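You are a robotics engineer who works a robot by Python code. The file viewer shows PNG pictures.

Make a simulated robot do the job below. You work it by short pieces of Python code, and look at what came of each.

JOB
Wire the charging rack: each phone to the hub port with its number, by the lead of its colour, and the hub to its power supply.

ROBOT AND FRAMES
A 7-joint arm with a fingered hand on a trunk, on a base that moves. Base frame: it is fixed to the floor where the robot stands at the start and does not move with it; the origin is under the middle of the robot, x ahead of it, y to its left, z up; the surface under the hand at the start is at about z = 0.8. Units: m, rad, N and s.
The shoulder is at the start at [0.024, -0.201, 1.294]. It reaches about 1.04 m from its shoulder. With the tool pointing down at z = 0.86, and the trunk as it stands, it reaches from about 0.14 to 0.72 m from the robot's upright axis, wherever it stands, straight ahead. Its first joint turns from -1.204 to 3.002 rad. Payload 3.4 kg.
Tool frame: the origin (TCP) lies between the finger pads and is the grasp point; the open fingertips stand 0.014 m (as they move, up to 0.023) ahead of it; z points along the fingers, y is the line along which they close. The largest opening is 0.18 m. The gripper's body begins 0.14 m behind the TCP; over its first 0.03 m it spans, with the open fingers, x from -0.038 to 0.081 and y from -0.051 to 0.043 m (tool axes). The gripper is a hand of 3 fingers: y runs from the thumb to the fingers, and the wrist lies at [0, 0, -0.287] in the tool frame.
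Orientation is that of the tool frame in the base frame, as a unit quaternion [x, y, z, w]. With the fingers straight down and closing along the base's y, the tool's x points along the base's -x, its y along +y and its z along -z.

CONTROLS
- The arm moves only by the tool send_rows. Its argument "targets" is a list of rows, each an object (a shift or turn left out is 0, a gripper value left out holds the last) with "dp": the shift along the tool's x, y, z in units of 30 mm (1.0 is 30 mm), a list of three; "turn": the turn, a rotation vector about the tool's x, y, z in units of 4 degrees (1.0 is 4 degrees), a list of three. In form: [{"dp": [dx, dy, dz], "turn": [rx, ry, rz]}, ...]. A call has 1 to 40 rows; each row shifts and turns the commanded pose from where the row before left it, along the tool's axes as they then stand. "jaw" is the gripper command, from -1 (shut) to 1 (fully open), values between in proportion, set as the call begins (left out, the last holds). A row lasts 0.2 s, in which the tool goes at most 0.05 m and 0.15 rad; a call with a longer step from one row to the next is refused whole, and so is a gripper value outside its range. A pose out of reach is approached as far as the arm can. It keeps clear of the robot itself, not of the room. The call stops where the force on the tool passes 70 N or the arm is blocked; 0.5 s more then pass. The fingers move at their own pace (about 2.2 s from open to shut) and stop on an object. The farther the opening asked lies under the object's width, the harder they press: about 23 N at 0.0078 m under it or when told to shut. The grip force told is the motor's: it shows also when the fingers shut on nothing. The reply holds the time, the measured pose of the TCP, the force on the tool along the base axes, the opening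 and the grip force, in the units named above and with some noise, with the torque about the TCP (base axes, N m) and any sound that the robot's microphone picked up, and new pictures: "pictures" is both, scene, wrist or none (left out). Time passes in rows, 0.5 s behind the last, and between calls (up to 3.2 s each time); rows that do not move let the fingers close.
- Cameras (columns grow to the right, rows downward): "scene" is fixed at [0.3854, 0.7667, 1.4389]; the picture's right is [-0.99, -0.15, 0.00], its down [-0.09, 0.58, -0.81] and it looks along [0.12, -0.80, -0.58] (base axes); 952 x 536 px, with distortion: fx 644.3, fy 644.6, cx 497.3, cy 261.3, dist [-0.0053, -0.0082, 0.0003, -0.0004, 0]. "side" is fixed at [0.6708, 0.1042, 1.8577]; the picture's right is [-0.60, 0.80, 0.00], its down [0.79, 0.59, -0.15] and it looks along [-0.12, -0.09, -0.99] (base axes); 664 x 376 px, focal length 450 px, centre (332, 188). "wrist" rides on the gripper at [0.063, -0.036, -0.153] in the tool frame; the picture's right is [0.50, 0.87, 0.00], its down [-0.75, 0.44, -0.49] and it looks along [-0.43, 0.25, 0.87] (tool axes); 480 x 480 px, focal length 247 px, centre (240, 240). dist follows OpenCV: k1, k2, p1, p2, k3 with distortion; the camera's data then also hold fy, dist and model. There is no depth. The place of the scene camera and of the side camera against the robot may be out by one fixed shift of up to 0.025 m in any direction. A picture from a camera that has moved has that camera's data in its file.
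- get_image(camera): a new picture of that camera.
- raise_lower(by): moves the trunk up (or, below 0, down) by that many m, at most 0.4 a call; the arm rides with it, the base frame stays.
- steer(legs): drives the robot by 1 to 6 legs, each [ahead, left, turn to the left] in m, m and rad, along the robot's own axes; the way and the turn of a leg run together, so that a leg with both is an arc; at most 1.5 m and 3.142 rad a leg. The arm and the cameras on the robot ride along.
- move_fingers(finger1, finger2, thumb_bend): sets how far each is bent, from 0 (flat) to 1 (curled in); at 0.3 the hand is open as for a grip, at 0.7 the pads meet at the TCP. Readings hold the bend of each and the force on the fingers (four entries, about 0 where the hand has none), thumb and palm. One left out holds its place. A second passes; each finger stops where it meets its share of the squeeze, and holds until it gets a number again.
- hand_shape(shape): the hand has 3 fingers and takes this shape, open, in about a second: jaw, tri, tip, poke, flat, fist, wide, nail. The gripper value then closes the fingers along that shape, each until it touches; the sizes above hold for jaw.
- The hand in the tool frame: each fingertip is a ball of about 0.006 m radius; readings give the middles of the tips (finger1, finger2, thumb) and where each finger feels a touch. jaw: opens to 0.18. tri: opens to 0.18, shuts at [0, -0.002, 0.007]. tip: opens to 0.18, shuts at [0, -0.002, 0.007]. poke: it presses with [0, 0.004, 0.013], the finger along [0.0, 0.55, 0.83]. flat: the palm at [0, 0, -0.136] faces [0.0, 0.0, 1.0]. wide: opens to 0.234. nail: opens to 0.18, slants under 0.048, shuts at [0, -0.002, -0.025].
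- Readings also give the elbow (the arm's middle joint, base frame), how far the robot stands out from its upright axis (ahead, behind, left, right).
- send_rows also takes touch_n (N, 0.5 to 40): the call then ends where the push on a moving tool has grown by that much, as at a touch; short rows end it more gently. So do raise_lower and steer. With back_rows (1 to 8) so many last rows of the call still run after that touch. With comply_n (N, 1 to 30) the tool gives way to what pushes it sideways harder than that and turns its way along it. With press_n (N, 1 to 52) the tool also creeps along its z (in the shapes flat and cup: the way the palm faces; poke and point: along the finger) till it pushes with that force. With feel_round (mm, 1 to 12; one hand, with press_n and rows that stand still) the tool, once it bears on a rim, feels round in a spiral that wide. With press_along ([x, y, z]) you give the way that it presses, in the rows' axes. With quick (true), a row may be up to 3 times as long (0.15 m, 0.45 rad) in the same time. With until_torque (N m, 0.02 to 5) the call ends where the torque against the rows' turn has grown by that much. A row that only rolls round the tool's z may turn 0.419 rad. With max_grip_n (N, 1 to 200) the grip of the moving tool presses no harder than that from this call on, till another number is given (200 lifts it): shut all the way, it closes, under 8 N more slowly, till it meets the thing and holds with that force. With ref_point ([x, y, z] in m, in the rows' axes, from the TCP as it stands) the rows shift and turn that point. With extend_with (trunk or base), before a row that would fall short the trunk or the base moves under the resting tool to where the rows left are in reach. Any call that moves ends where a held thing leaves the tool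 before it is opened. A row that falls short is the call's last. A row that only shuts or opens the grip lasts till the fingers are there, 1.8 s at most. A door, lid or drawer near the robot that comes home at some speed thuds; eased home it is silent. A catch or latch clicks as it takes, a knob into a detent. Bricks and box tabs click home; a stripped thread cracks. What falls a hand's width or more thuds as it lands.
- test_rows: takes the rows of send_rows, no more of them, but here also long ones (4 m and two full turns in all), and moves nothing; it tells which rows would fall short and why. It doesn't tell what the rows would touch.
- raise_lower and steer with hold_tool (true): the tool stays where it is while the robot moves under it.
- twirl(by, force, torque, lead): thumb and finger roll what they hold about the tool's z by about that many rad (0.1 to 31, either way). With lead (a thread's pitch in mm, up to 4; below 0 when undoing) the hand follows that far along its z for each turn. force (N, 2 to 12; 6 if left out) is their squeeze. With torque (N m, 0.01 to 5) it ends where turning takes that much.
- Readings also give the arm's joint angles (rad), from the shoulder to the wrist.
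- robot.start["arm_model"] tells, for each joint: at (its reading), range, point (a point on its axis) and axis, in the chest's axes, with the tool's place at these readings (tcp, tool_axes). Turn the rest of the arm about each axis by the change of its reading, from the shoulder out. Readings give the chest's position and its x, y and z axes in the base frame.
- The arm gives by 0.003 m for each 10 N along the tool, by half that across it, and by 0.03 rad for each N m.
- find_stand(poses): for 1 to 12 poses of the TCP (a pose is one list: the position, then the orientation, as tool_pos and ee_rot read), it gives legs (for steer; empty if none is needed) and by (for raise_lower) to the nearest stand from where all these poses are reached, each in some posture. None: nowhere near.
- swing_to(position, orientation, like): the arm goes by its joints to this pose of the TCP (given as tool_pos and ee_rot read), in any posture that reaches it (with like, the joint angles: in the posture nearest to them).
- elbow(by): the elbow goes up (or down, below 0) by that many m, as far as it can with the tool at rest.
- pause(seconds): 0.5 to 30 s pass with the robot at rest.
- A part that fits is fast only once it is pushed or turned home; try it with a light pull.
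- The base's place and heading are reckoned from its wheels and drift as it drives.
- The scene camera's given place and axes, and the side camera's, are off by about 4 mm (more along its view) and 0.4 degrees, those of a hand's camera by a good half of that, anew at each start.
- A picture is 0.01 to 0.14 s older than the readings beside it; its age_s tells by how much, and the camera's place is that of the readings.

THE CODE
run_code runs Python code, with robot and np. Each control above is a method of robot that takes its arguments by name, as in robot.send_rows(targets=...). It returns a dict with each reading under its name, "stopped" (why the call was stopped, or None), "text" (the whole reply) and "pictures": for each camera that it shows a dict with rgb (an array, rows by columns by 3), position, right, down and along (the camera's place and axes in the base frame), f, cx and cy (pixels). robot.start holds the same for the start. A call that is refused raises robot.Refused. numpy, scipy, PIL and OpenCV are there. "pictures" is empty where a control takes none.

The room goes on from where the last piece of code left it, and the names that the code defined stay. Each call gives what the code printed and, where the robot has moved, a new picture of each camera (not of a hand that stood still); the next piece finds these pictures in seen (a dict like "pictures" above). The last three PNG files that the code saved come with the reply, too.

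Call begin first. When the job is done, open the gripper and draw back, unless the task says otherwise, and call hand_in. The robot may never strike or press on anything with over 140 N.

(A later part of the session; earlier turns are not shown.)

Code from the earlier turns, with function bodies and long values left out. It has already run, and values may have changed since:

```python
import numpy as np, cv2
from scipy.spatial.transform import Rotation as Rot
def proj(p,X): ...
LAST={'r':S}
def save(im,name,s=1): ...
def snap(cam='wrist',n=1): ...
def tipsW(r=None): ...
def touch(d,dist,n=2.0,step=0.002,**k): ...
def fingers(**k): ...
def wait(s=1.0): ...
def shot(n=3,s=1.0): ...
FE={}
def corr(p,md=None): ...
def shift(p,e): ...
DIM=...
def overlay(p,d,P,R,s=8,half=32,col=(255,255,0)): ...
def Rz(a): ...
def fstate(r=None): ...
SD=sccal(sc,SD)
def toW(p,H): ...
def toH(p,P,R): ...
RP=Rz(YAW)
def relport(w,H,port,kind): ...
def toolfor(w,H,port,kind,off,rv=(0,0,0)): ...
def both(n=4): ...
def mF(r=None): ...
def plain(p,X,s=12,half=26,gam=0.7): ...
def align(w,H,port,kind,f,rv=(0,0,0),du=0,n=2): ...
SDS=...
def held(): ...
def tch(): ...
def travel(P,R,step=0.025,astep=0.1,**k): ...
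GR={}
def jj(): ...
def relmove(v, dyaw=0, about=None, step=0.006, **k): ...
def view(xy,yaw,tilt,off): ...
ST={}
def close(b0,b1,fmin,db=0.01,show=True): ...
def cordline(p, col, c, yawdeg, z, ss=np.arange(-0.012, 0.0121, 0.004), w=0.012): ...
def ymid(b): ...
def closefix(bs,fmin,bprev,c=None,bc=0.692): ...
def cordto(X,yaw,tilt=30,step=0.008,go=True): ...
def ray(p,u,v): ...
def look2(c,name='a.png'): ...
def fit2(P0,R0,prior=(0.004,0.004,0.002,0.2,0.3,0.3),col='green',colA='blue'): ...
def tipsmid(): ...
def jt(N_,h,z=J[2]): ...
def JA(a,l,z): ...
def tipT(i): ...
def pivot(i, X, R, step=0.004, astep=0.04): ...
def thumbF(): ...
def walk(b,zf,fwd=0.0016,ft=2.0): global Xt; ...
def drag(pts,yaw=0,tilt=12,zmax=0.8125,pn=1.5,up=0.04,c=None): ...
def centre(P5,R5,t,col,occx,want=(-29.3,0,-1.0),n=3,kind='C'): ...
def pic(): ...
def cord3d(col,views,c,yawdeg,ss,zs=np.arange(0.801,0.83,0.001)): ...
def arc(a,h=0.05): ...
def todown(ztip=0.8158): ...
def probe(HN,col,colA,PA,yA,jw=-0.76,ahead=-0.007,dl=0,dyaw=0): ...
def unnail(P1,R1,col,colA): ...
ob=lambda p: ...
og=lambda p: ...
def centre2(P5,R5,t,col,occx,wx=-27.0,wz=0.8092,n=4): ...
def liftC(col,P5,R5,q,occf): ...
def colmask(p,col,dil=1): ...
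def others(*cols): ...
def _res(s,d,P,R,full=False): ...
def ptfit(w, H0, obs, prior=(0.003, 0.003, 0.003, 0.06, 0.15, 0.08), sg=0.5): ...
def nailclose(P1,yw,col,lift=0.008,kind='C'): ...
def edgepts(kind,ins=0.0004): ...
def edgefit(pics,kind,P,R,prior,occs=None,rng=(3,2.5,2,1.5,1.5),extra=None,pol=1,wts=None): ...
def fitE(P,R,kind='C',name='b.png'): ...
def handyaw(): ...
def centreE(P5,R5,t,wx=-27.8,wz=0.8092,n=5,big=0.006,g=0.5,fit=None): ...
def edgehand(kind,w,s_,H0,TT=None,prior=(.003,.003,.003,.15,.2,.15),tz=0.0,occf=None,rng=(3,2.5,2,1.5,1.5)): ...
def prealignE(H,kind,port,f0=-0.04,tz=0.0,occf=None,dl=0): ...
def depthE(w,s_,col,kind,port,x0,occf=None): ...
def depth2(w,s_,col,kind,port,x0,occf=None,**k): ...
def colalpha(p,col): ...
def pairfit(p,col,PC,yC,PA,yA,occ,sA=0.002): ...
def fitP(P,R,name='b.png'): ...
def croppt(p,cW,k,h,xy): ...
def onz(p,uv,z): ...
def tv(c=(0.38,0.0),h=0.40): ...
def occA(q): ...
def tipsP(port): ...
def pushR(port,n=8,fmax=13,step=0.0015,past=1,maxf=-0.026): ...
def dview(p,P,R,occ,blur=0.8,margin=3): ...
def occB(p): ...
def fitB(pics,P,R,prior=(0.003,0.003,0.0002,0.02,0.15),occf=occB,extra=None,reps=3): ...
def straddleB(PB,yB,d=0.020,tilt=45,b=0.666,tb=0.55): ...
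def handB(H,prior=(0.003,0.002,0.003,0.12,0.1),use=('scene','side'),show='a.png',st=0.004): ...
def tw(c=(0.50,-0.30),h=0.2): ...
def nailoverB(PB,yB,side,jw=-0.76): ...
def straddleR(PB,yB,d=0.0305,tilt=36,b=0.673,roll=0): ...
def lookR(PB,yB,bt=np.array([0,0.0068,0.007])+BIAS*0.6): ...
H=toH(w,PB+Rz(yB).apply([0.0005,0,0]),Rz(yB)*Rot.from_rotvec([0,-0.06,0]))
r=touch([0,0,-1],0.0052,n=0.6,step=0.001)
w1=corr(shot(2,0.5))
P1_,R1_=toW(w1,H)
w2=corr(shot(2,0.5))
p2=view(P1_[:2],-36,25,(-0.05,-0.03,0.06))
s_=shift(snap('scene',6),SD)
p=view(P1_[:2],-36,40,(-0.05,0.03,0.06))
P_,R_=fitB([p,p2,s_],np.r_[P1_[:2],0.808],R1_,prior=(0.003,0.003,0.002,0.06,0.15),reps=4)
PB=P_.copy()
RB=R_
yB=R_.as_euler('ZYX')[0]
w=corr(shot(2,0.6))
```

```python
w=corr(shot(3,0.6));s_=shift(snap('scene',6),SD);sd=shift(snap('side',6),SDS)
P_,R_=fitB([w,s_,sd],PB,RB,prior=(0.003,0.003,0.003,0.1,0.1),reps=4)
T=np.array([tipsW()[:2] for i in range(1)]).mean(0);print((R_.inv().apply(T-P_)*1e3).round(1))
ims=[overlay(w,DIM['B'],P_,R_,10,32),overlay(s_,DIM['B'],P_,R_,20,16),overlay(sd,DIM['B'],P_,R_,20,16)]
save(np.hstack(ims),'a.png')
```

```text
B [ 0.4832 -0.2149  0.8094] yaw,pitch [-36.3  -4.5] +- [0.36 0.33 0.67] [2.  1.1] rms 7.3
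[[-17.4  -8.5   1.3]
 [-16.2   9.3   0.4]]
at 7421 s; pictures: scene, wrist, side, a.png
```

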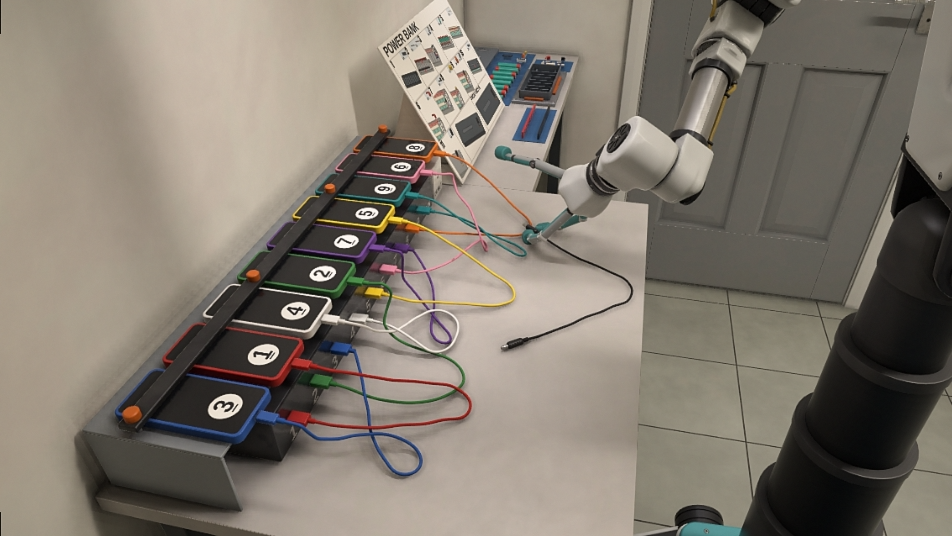

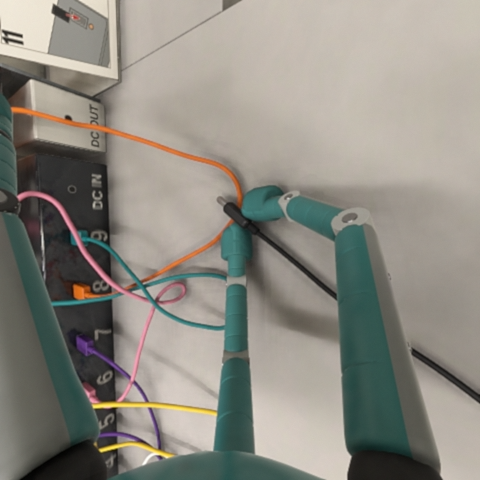

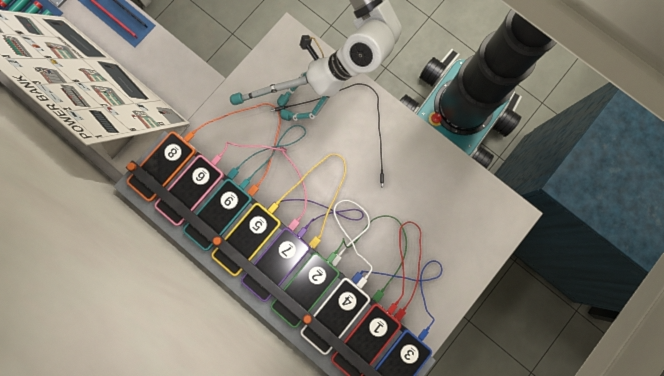

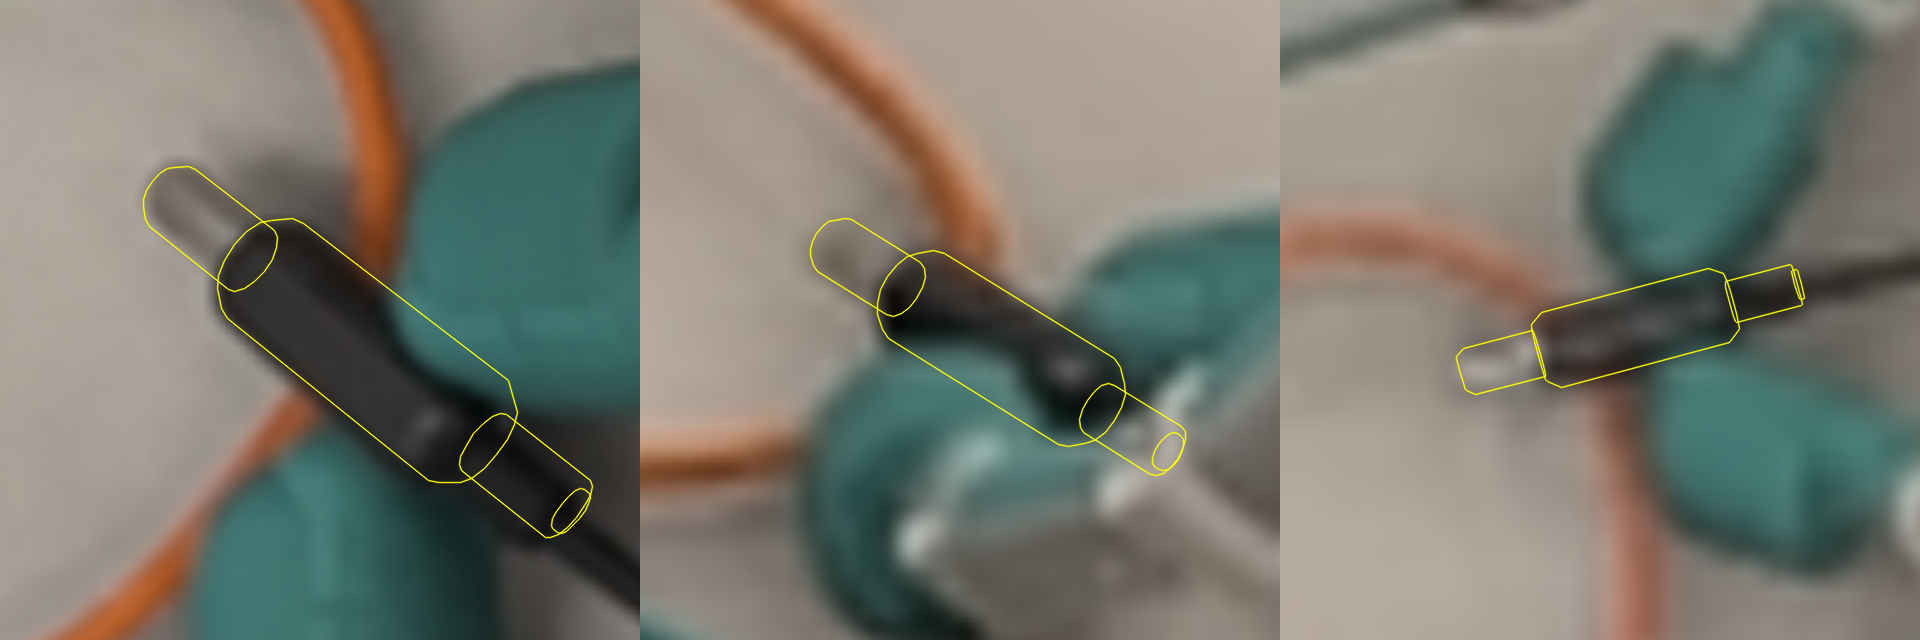

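```python
ok=close(0.690,0.690,1.6,db=0.007);tch();tch();print(LAST['r']['finger forces'][:2],(mF()-ST['F0']).round(1))
w=corr(shot(2,0.6));save(np.hstack([overlay(w,DIM['B'],P_,R_,10,32),plain(w,PB+Rz(yB).apply([-0.02,0,0]),10,32)]),'b.png')
```

```text
0.69 [[8.2, 3.9, 6.5], [-8.4, 4.1, 7.3]] [3.4, 3.5] [0.69, 0.69] [0.8102 0.8096]
   touch [[5.1, 3.4, 7.6], [-4.6, 4.2, 7.1]] below centre [ 0.5 -0.1] tip z [0.8102 0.8086]
   touch [[5.2, 3.9, 6.9], [-4.6, 3.6, 7.1]] below centre [ 0.3 -1.4] tip z [0.8102 0.8086]
[3.5, 3.6] [ 0.2  0.  -0.2]
at 7426 s; pictures: scene, wrist, side, b.png
```

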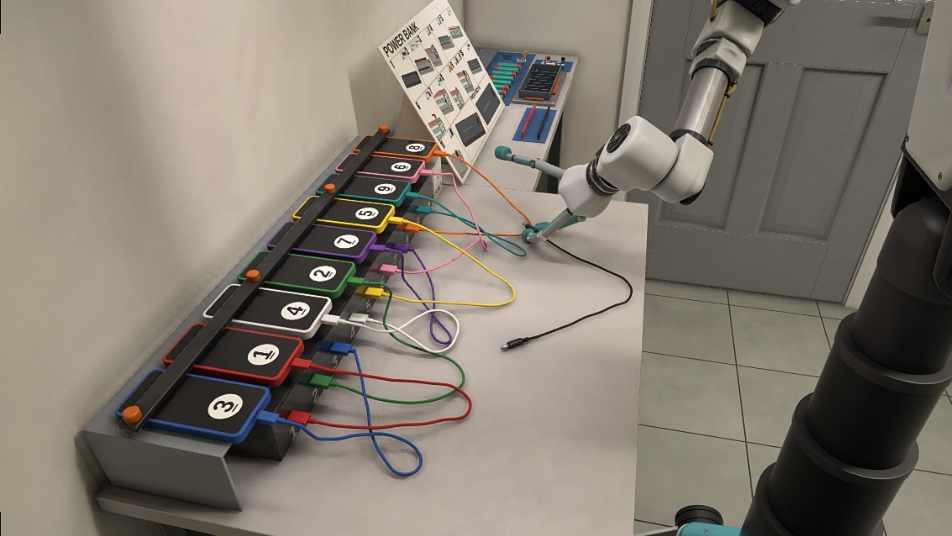

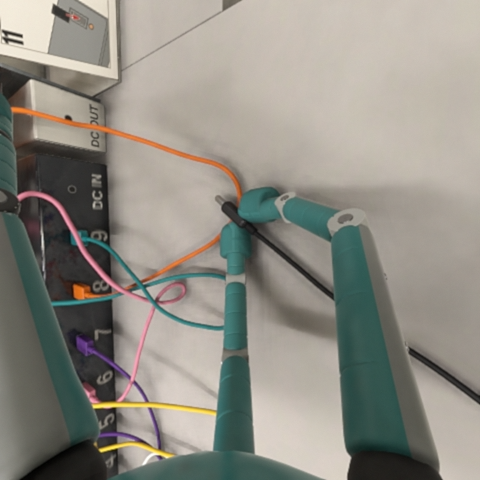

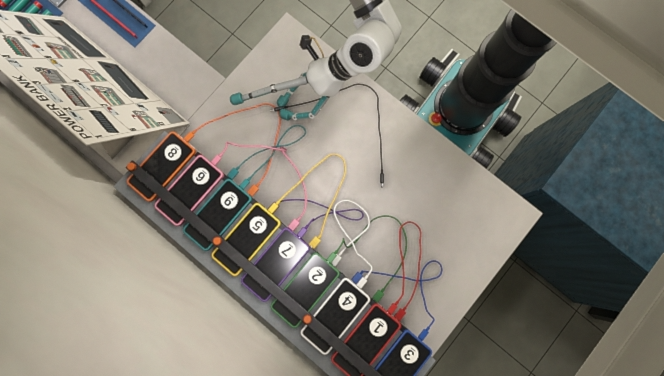

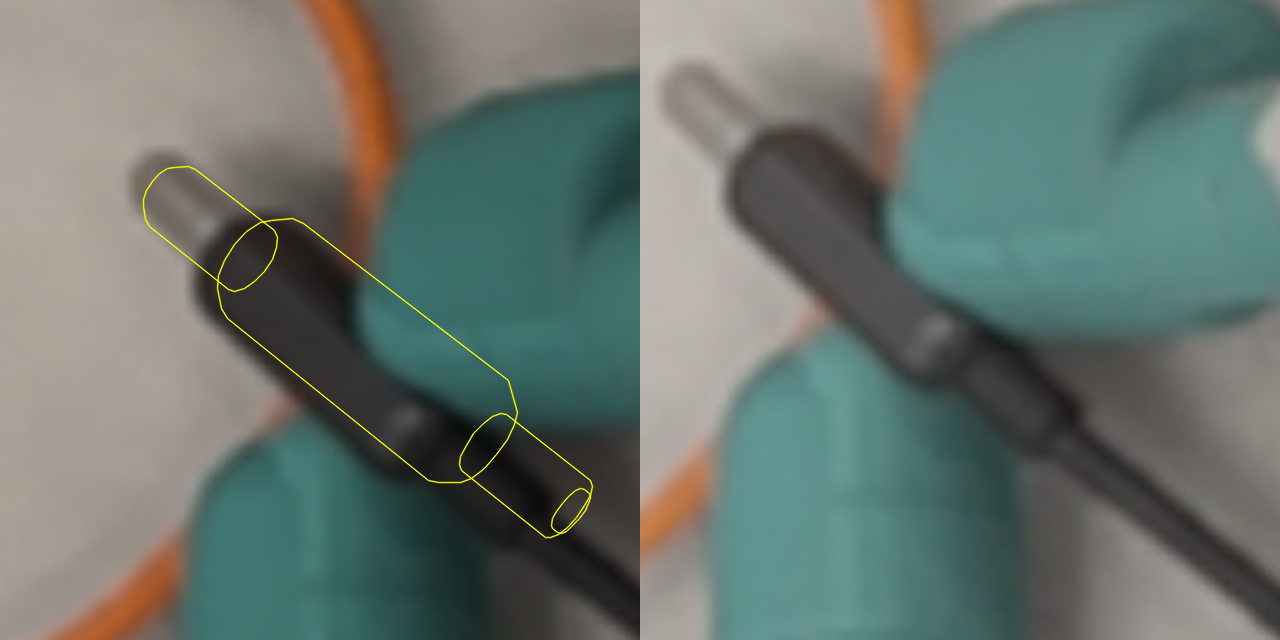

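```python
ok=close(0.696,0.696,1.6,db=0.007);tch();print(LAST['r']['finger forces'][:2],(mF()-ST['F0']).round(1))
w=corr(shot(2,0.6));i1=plain(w,PB+Rz(yB).apply([-0.02,0,0]),10,32)
if min(LAST['r']['finger forces'][:2])>3:
    H=toH(w,P_+Rz(yB).apply([0.0025,0,0.002]),R_)
    relmove(np.array([0,0,0.015]),step=0.004);wait(1.0);fstate();tch()
    H,w=handB(H)
save(i1,'b.png')
```

```text
0.696 [[7.9, 4.9, 7.2], [-8.6, 5.1, 8.0]] [2.7, 2.7] [0.69, 0.68] [0.809  0.8084]
   touch [[5.4, 5.1, 8.1], [-5.0, 4.9, 8.2]] below centre [ 0.8 -0. ] tip z [0.809  0.8084]
[2.7, 2.9] [ 0.4 -0.6 -0.6]
at 7429 s; pictures: scene, wrist, side, b.png
```

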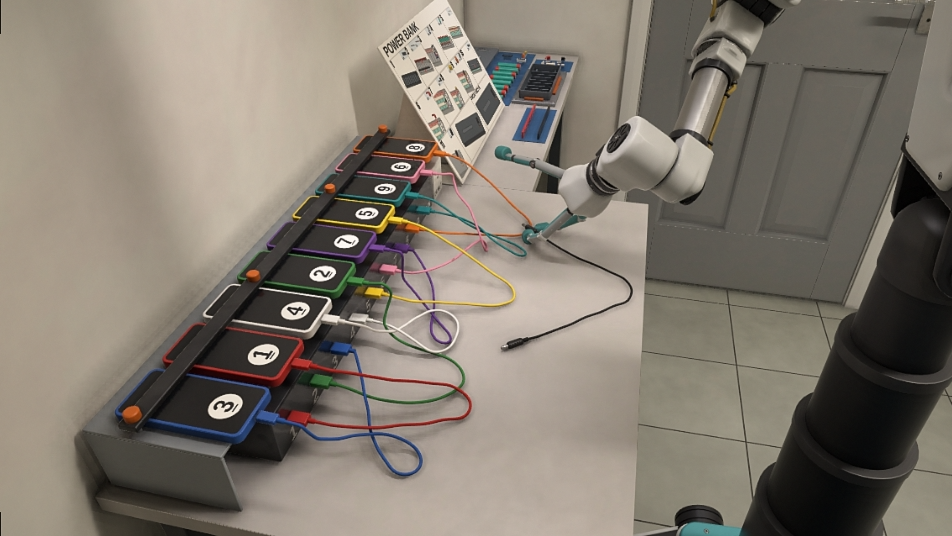

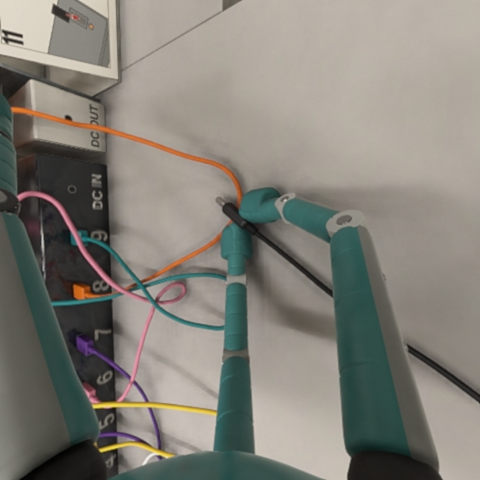

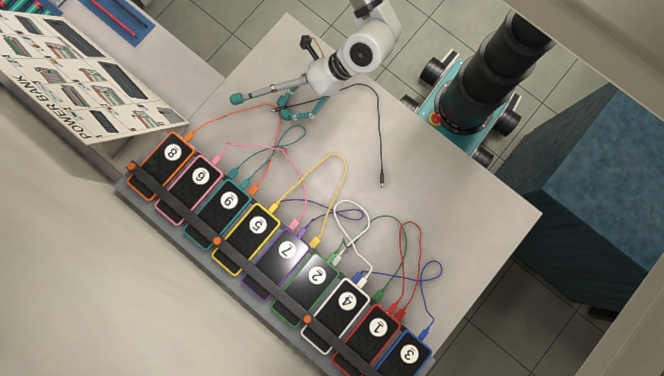

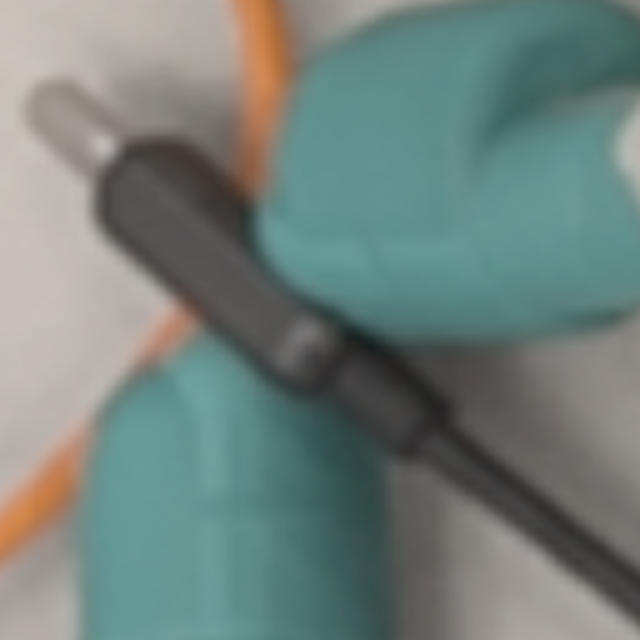

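```python
fingers(thumb_bend=0.0);fstate();tch()
w=corr(shot(2,0.6));i1=plain(w,PB+Rz(yB).apply([-0.02,0,0]),10,32)
if min(LAST['r']['finger forces'][:2])>3:
    H=toH(w,P_+Rz(yB).apply([0.0025,0,0.002]),R_)
    relmove(np.array([0,0,0.015]),step=0.004);wait(1.0);fstate();tch()
    H,w=handB(H)
save(i1,'b.png')
```

```text
tips [[7.9, 4.9, 7.2], [-8.6, 5.1, 8.0], [0.1, -137.4, -14.4]] f 2.8 2.8 0.0 g 2.9 w 0.1298 F [0.09, 0.22, -0.08] z 0.8177
   touch [[5.1, 5.0, 8.0], [-5.2, 5.5, 8.2]] below centre [0.7 0.4] tip z [0.809  0.8084]
at 7432 s; pictures: scene, wrist, side, b.png
```

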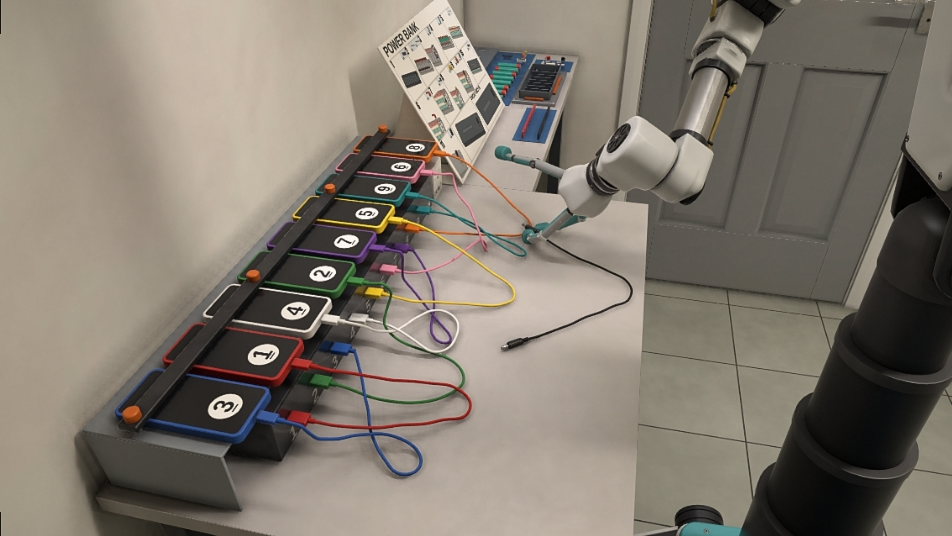

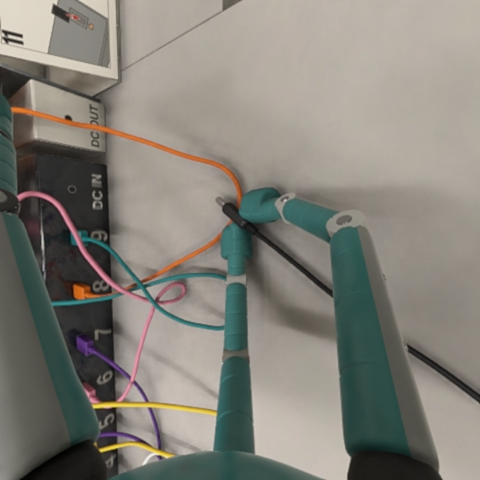

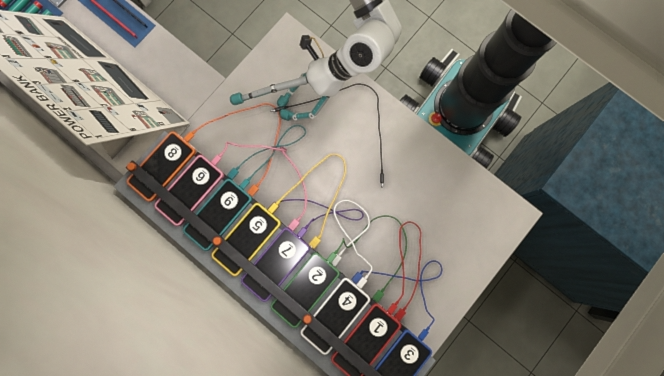

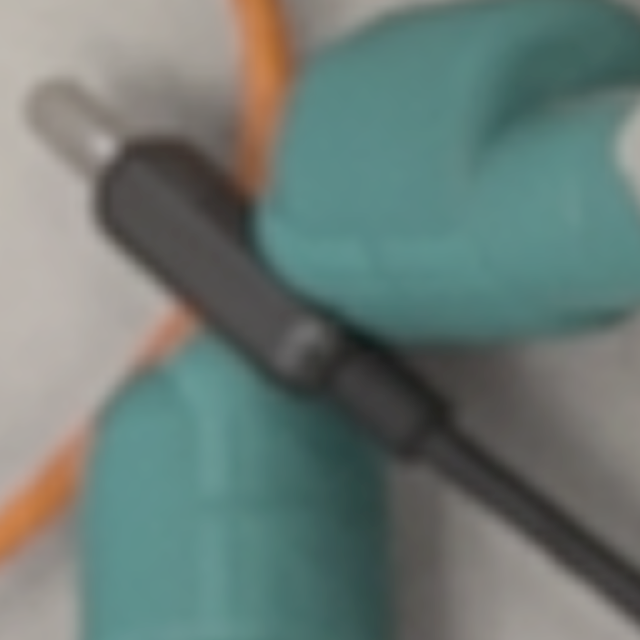

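```python
for b in [0.703,0.71]:
    close(b,b,1.6);fstate()
    if min(LAST['r']['finger forces'][:2])>4.3 or min(LAST['r']['finger forces'][:2])<1.5: break
tch()
w=corr(shot(2,0.6));i1=plain(w,PB+Rz(yB).apply([-0.02,0,0]),10,32)
save(i1,'b.png')
```

```text
0.703 [[8.2, 3.2, 8.5], [-7.7, 1.6, 7.7]] [7.3, 7.2] [0.69, 0.69] [0.8092 0.8109]
tips [[8.2, 3.2, 8.5], [-7.7, 1.6, 7.7], [0.1, -137.4, -14.4]] f 7.3 7.2 0.0 g 7.1 w 0.128 F [-0.1, 0.13, 0.32] z 0.8177
   touch [[4.8, 2.9, 7.8], [-4.9, 2.2, 8.1]] below centre [-0.7  0.7] tip z [0.8099 0.8109]
at 7435 s; pictures: scene, wrist, side, b.png
```

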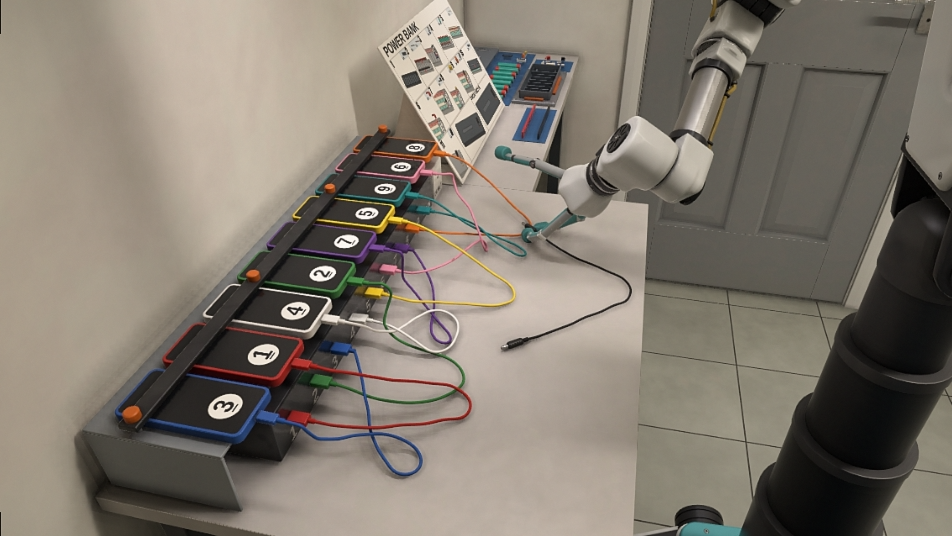

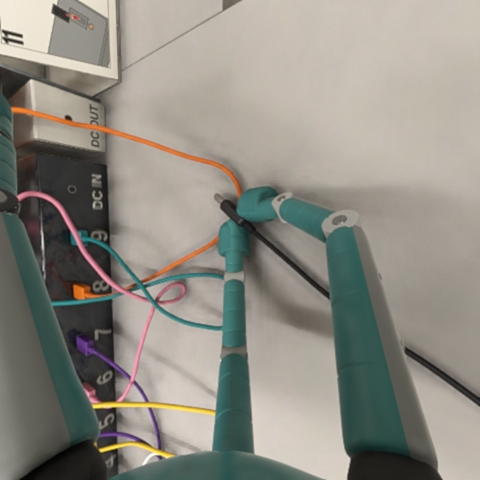

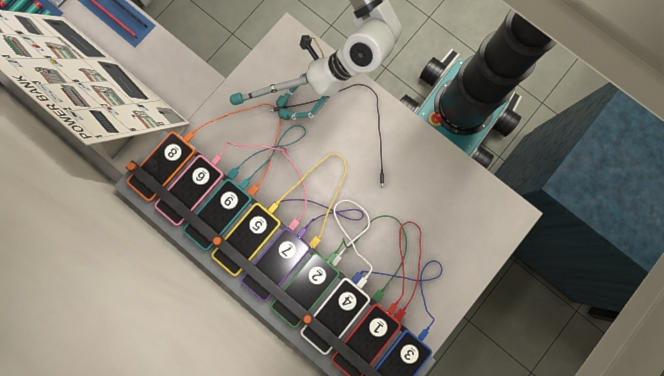

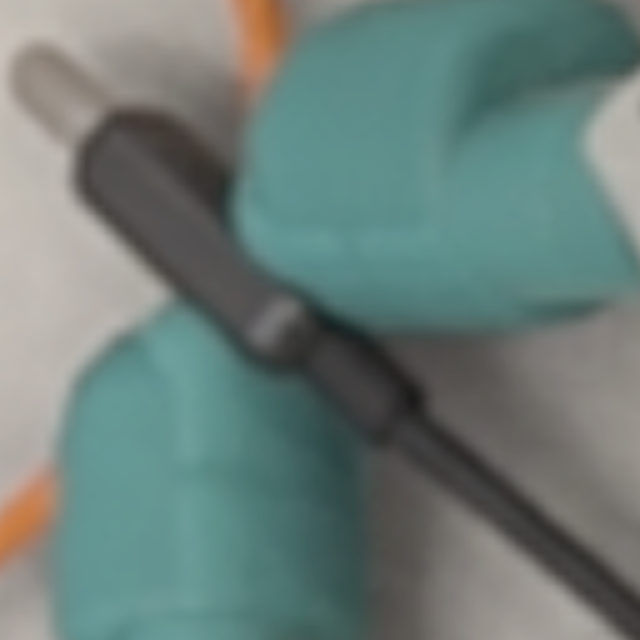

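```python
GR.update(col='black',kind='B',tilt=42,d=0.017,z0=0.8095)
H=toH(w,P_+Rz(yB).apply([0.004,0,0.002]),R_)
relmove(np.array([0,0,0.012]),step=0.004);wait(0.5);fstate();held()
def mv(H,xyz,yaw,pitch=0,step=0.01):
    w=corr(shot(1,0.5));P,R=toW(w,H);Rd=Rz(np.radians(yaw))*Rot.from_rotvec([0,np.radians(pitch),0]);dR=Rd*R.inv();Pt,Rt=w['tool']
    r=travel(np.array(xyz)+dR.apply(Pt-P),dR*Rt,step=step,astep=0.05);held();print('at',xyz,'F',r['force'],'ff',r['finger forces'][:2])
mv(H,(0.465,-0.25,0.83),-35,-4.5)
mv(H,(0.47,-0.29,0.835),-25,-2)
mv(H,(0.50,-0.305,0.839),-10,0)
H,w=handB(H);jj()
```

```text
tips [[6.4, 2.7, 8.0], [-7.7, 1.6, 7.7], [0.1, -137.4, -14.4]] f 7.2 7.2 0.0 g 7.5 w 0.1281 F [-0.35, 0.15, -0.08] z 0.8299
at (0.465, -0.25, 0.83) F [-0.2, 0.7, 0.4] ff [7.2, 7.3]
at (0.47, -0.29, 0.835) F [0.6, 0.0, -0.8] ff [7.1, 7.2]
at (0.5, -0.305, 0.839) F [-0.3, -0.9, 0.3] ff [7.3, 7.4]
no rack features
B [ 0.4998 -0.3053  0.8378] yaw,pitch [-14.4   3.6] +- [0.18 0.16 0.29] [1.3 0.8] rms 3.6
touch [[-17.1, -5.4, 1.9], [-16.3, 4.9, 2.3]] ff [7.3, 7.1]
q [0.55, 1.45, -1.56, 2.01, -0.12, -0.72, -1.29] elbow [0.09, -0.42, 1.31]
at 7445 s; pictures: scene, wrist, side, a.png
```

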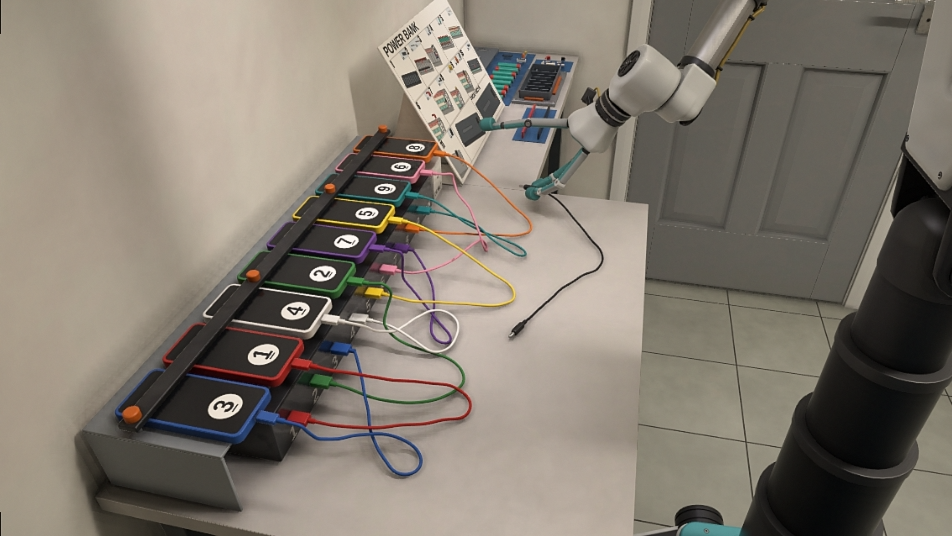

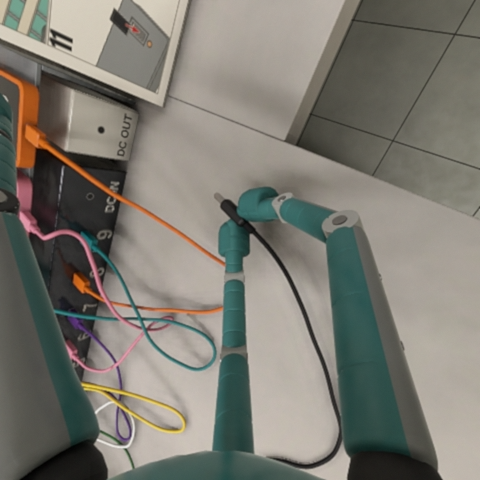

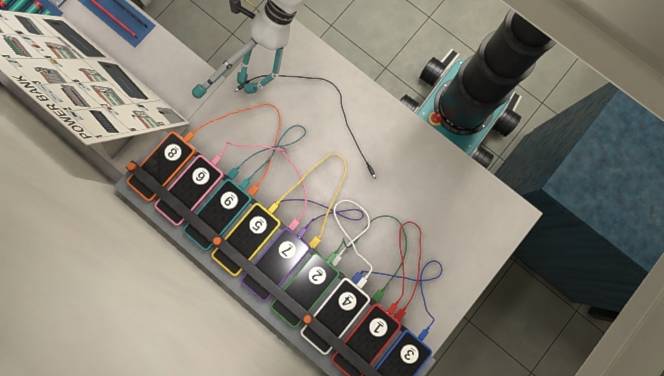

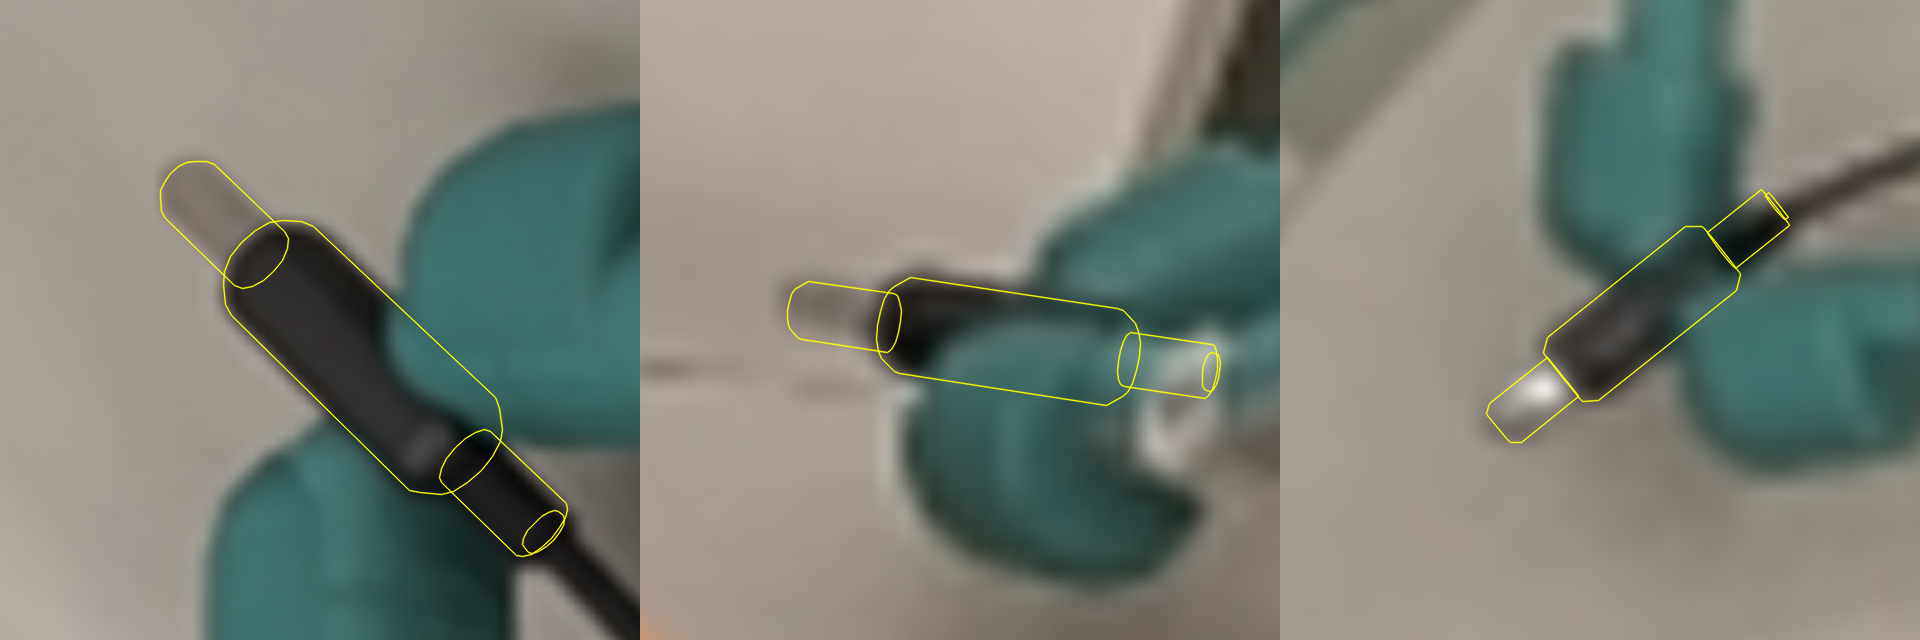

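```python
port='dcout';print(FE[port],FE['porange'])
r=travel(*toolfor(w,H,port,'B',[-0.11,0,0]),step=0.01,astep=0.05);held()
H,w=handB(H,show='b.png')
r=travel(*toolfor(w,H,port,'B',[-0.06,0,0]),step=0.008,touch_n=3);held();print(r['stopped'],tipsW().round(3))
H,w=handB(H);relport(w,H,port,'B');jj()
```

```text
[ 0.6679 -0.3155  0.839 ] [ 0.6686 -0.3004  0.897 ]
reg ['dcout'] shift mm [0.3 0.6 0.7] res px 0.01
B [ 0.5507 -0.3093  0.84  ] yaw,pitch [-4.2 -0.9] +- [0.14 0.11 0.23] [1.5 0.8] rms 3.2
touch [[-19.3, -6.6, 0.3], [-18.9, 3.0, 0.7]] ff [7.3, 7.4]
None [[ 0.579 -0.318  0.839]
 [ 0.58  -0.304  0.84 ]
 [ 0.672 -0.313  0.947]]
reg ['dcout', 'Lpink', 'Lorange'] shift mm [-0.4  1.5 -0.5] res px 0.06
B [ 0.5969 -0.3113  0.8404] yaw,pitch [-5.  -5.5] +- [0.2  0.16 0.34] [1.4 0.6] rms 4.1
touch [[-18.0, -6.3, 0.5], [-16.9, 3.9, 1.2]] ff [7.4, 7.3]
nose to dcout (f,l,u) mm [-61.76  -0.09   2.36] roll,pitch,yaw [-0.2 -5.5 -1.8]
q [0.69, 1.35, -1.56, 1.76, -0.0, -0.44, -1.56] elbow [0.12, -0.41, 1.29]
at 7455 s; pictures: scene, wrist, side, b.png, a.png
```

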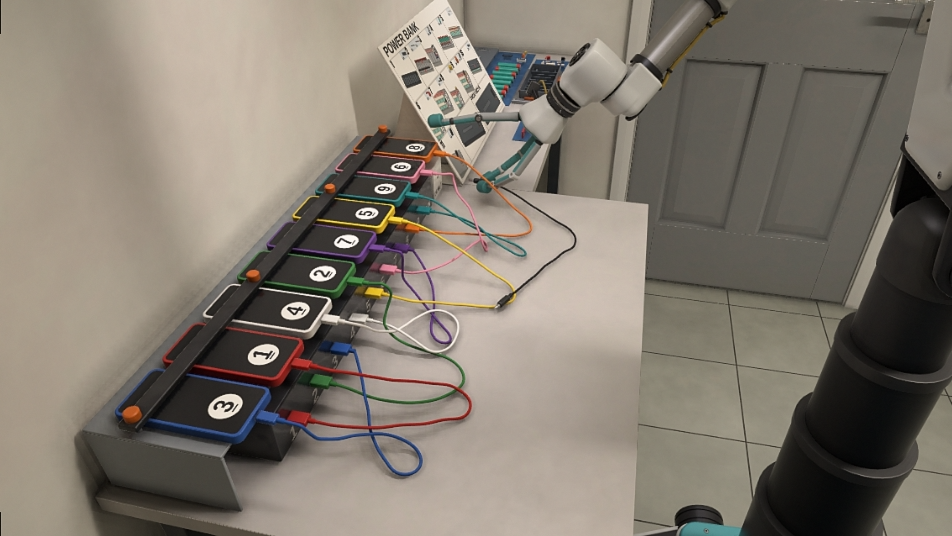

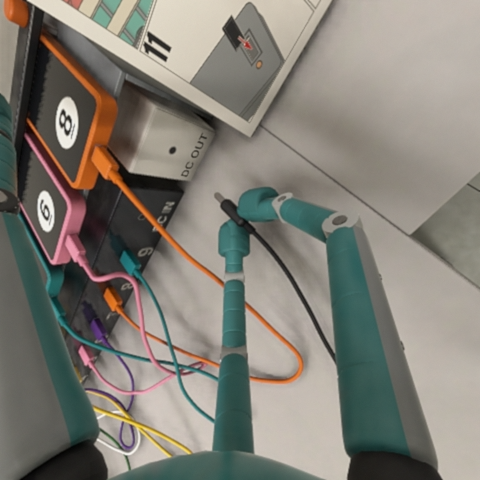

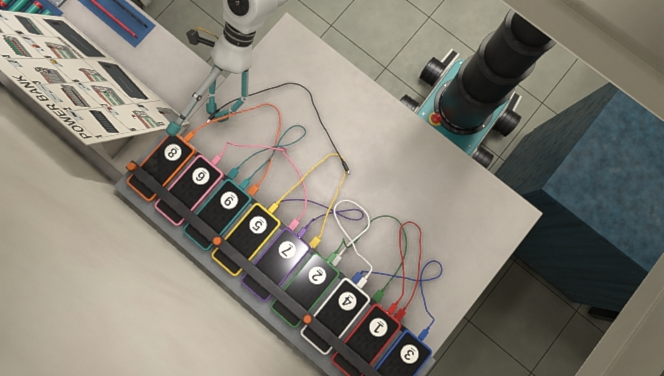

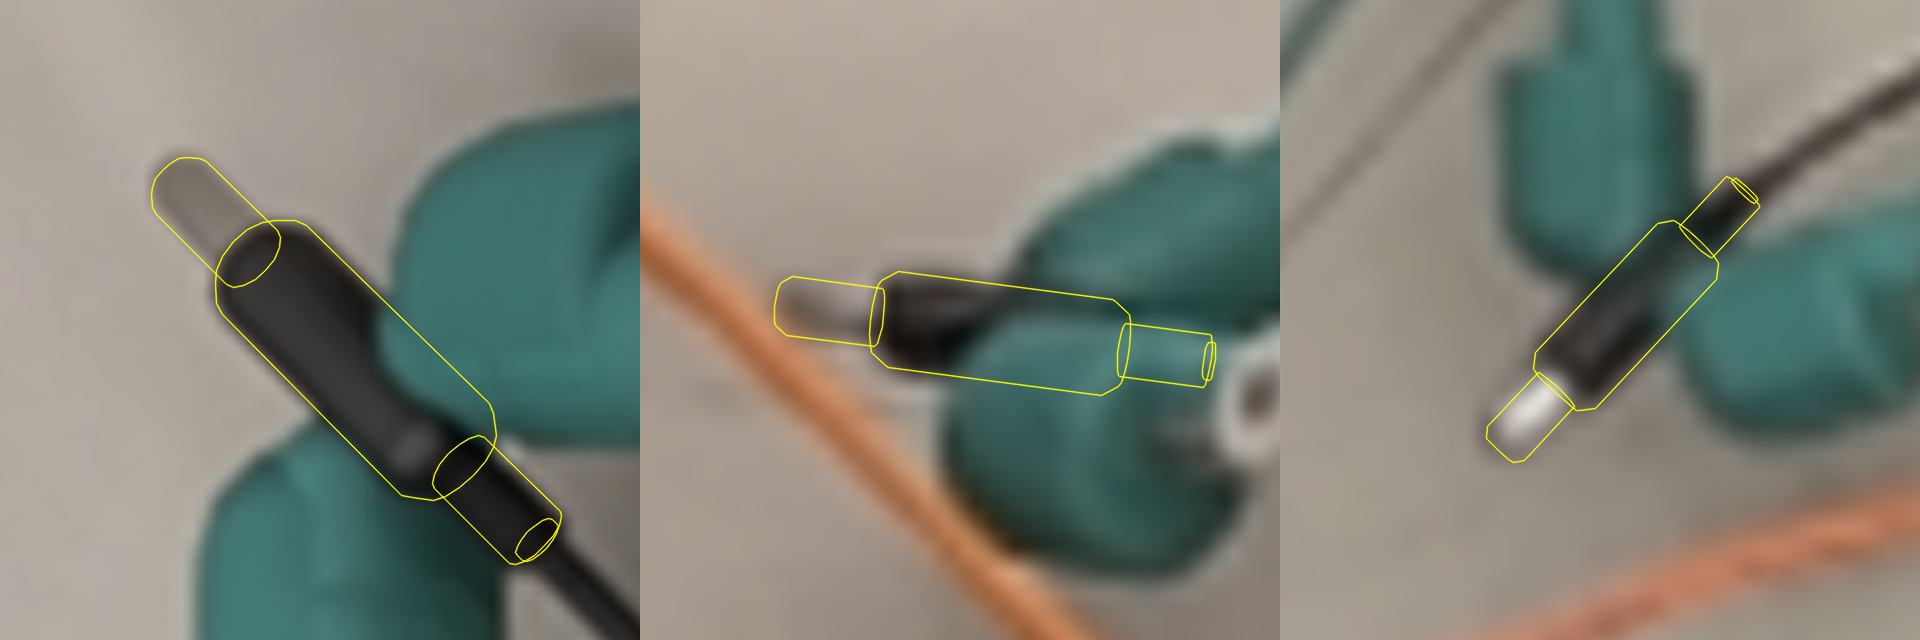

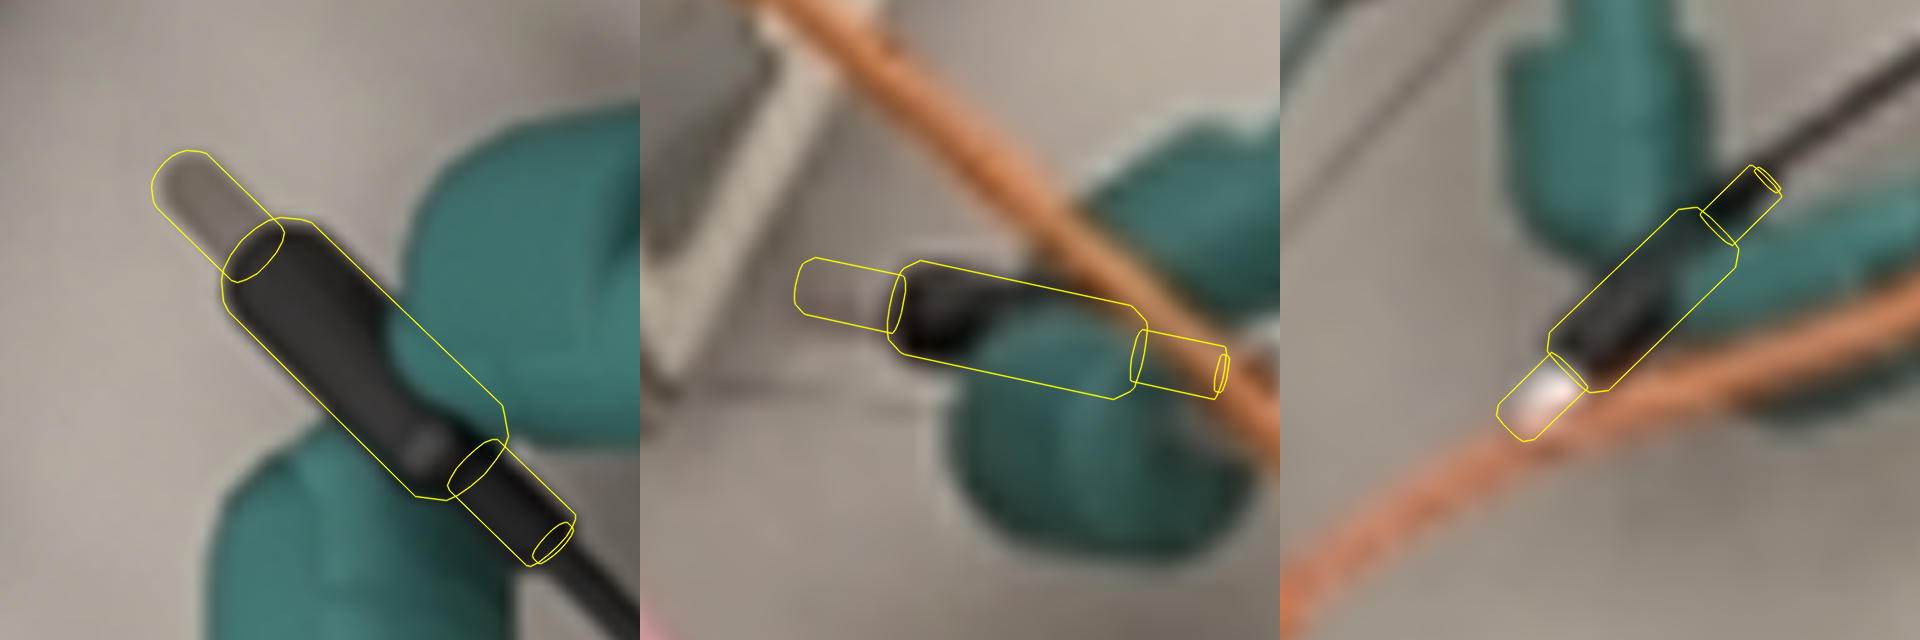

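```python
P,R=toW(w,H);c=P+R.apply([-0.008,0,0]);R=RP*Rot.from_euler('ZYX',[-1.3,-1.8,0],degrees=True);P=c+R.apply([0.008,0,0]);H=toH(w,P,R)
ST['F0']=mF(wait(0.6))
r=travel(*toolfor(w,H,port,'B',[-0.03,0,0]),step=0.006,touch_n=3);held();print(r['stopped'])
w=align(w,H,port,'B',-0.012);held();print((mF()-ST['F0']).round(1))
def holeov(p,H,port,z=12,h=26,c=None):
    P,R=toW(p,H);c=FE[port]+RP.apply([-0.008,0,0]) if c is None else c
    u0=np.round(proj(p,c)).astype(int);im=cv2.resize(p['rgb'][u0[1]-h:u0[1]+h,u0[0]-h:u0[0]+h],None,fx=z,fy=z,interpolation=cv2.INTER_CUBIC);im=np.ascontiguousarray(im)
    def pl(X,col):
        U=np.array([(proj(p,x)-u0+h+0.5)*z-0.5 for x in X]);cv2.polylines(im,[U.round().astype(np.int32)],False,col,1)
    t=np.linspace(0,2*np.pi,40);ring=np.c_[0*t,np.cos(t),np.sin(t)]
    pl(FE[port]+RP.apply(ring*0.003),(0,255,0));pl(P+R.apply(ring*0.00275+[0.0095,0,0]),(255,255,0));pl(P+R.apply(ring*0.0045),(255,255,0));pl(P+R.apply(ring*0.0045-[0.0235,0,0]),(255,255,0))
    return im
w,s_=both();sd=shift(snap('side',4),SDS);relport(w,H,port,'B')
save(np.hstack([holeov(w,H,port,10,32),holeov(s_,H,port,20,16),holeov(sd,H,port,20,16)]),'a.png')
```

```text
None
aligned [-11.54  -0.12  -0.49]
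[-0.4  0.1  0. ]
reg ['dcout', 'Lpink', 'Lorange'] shift mm [0.2 0.5 0.8] res px 0.09
nose to dcout (f,l,u) mm [-11.54  -0.08  -0.52] roll,pitch,yaw [0.1 0.  0.2]
at 7462 s; pictures: scene, wrist, side, a.png
```

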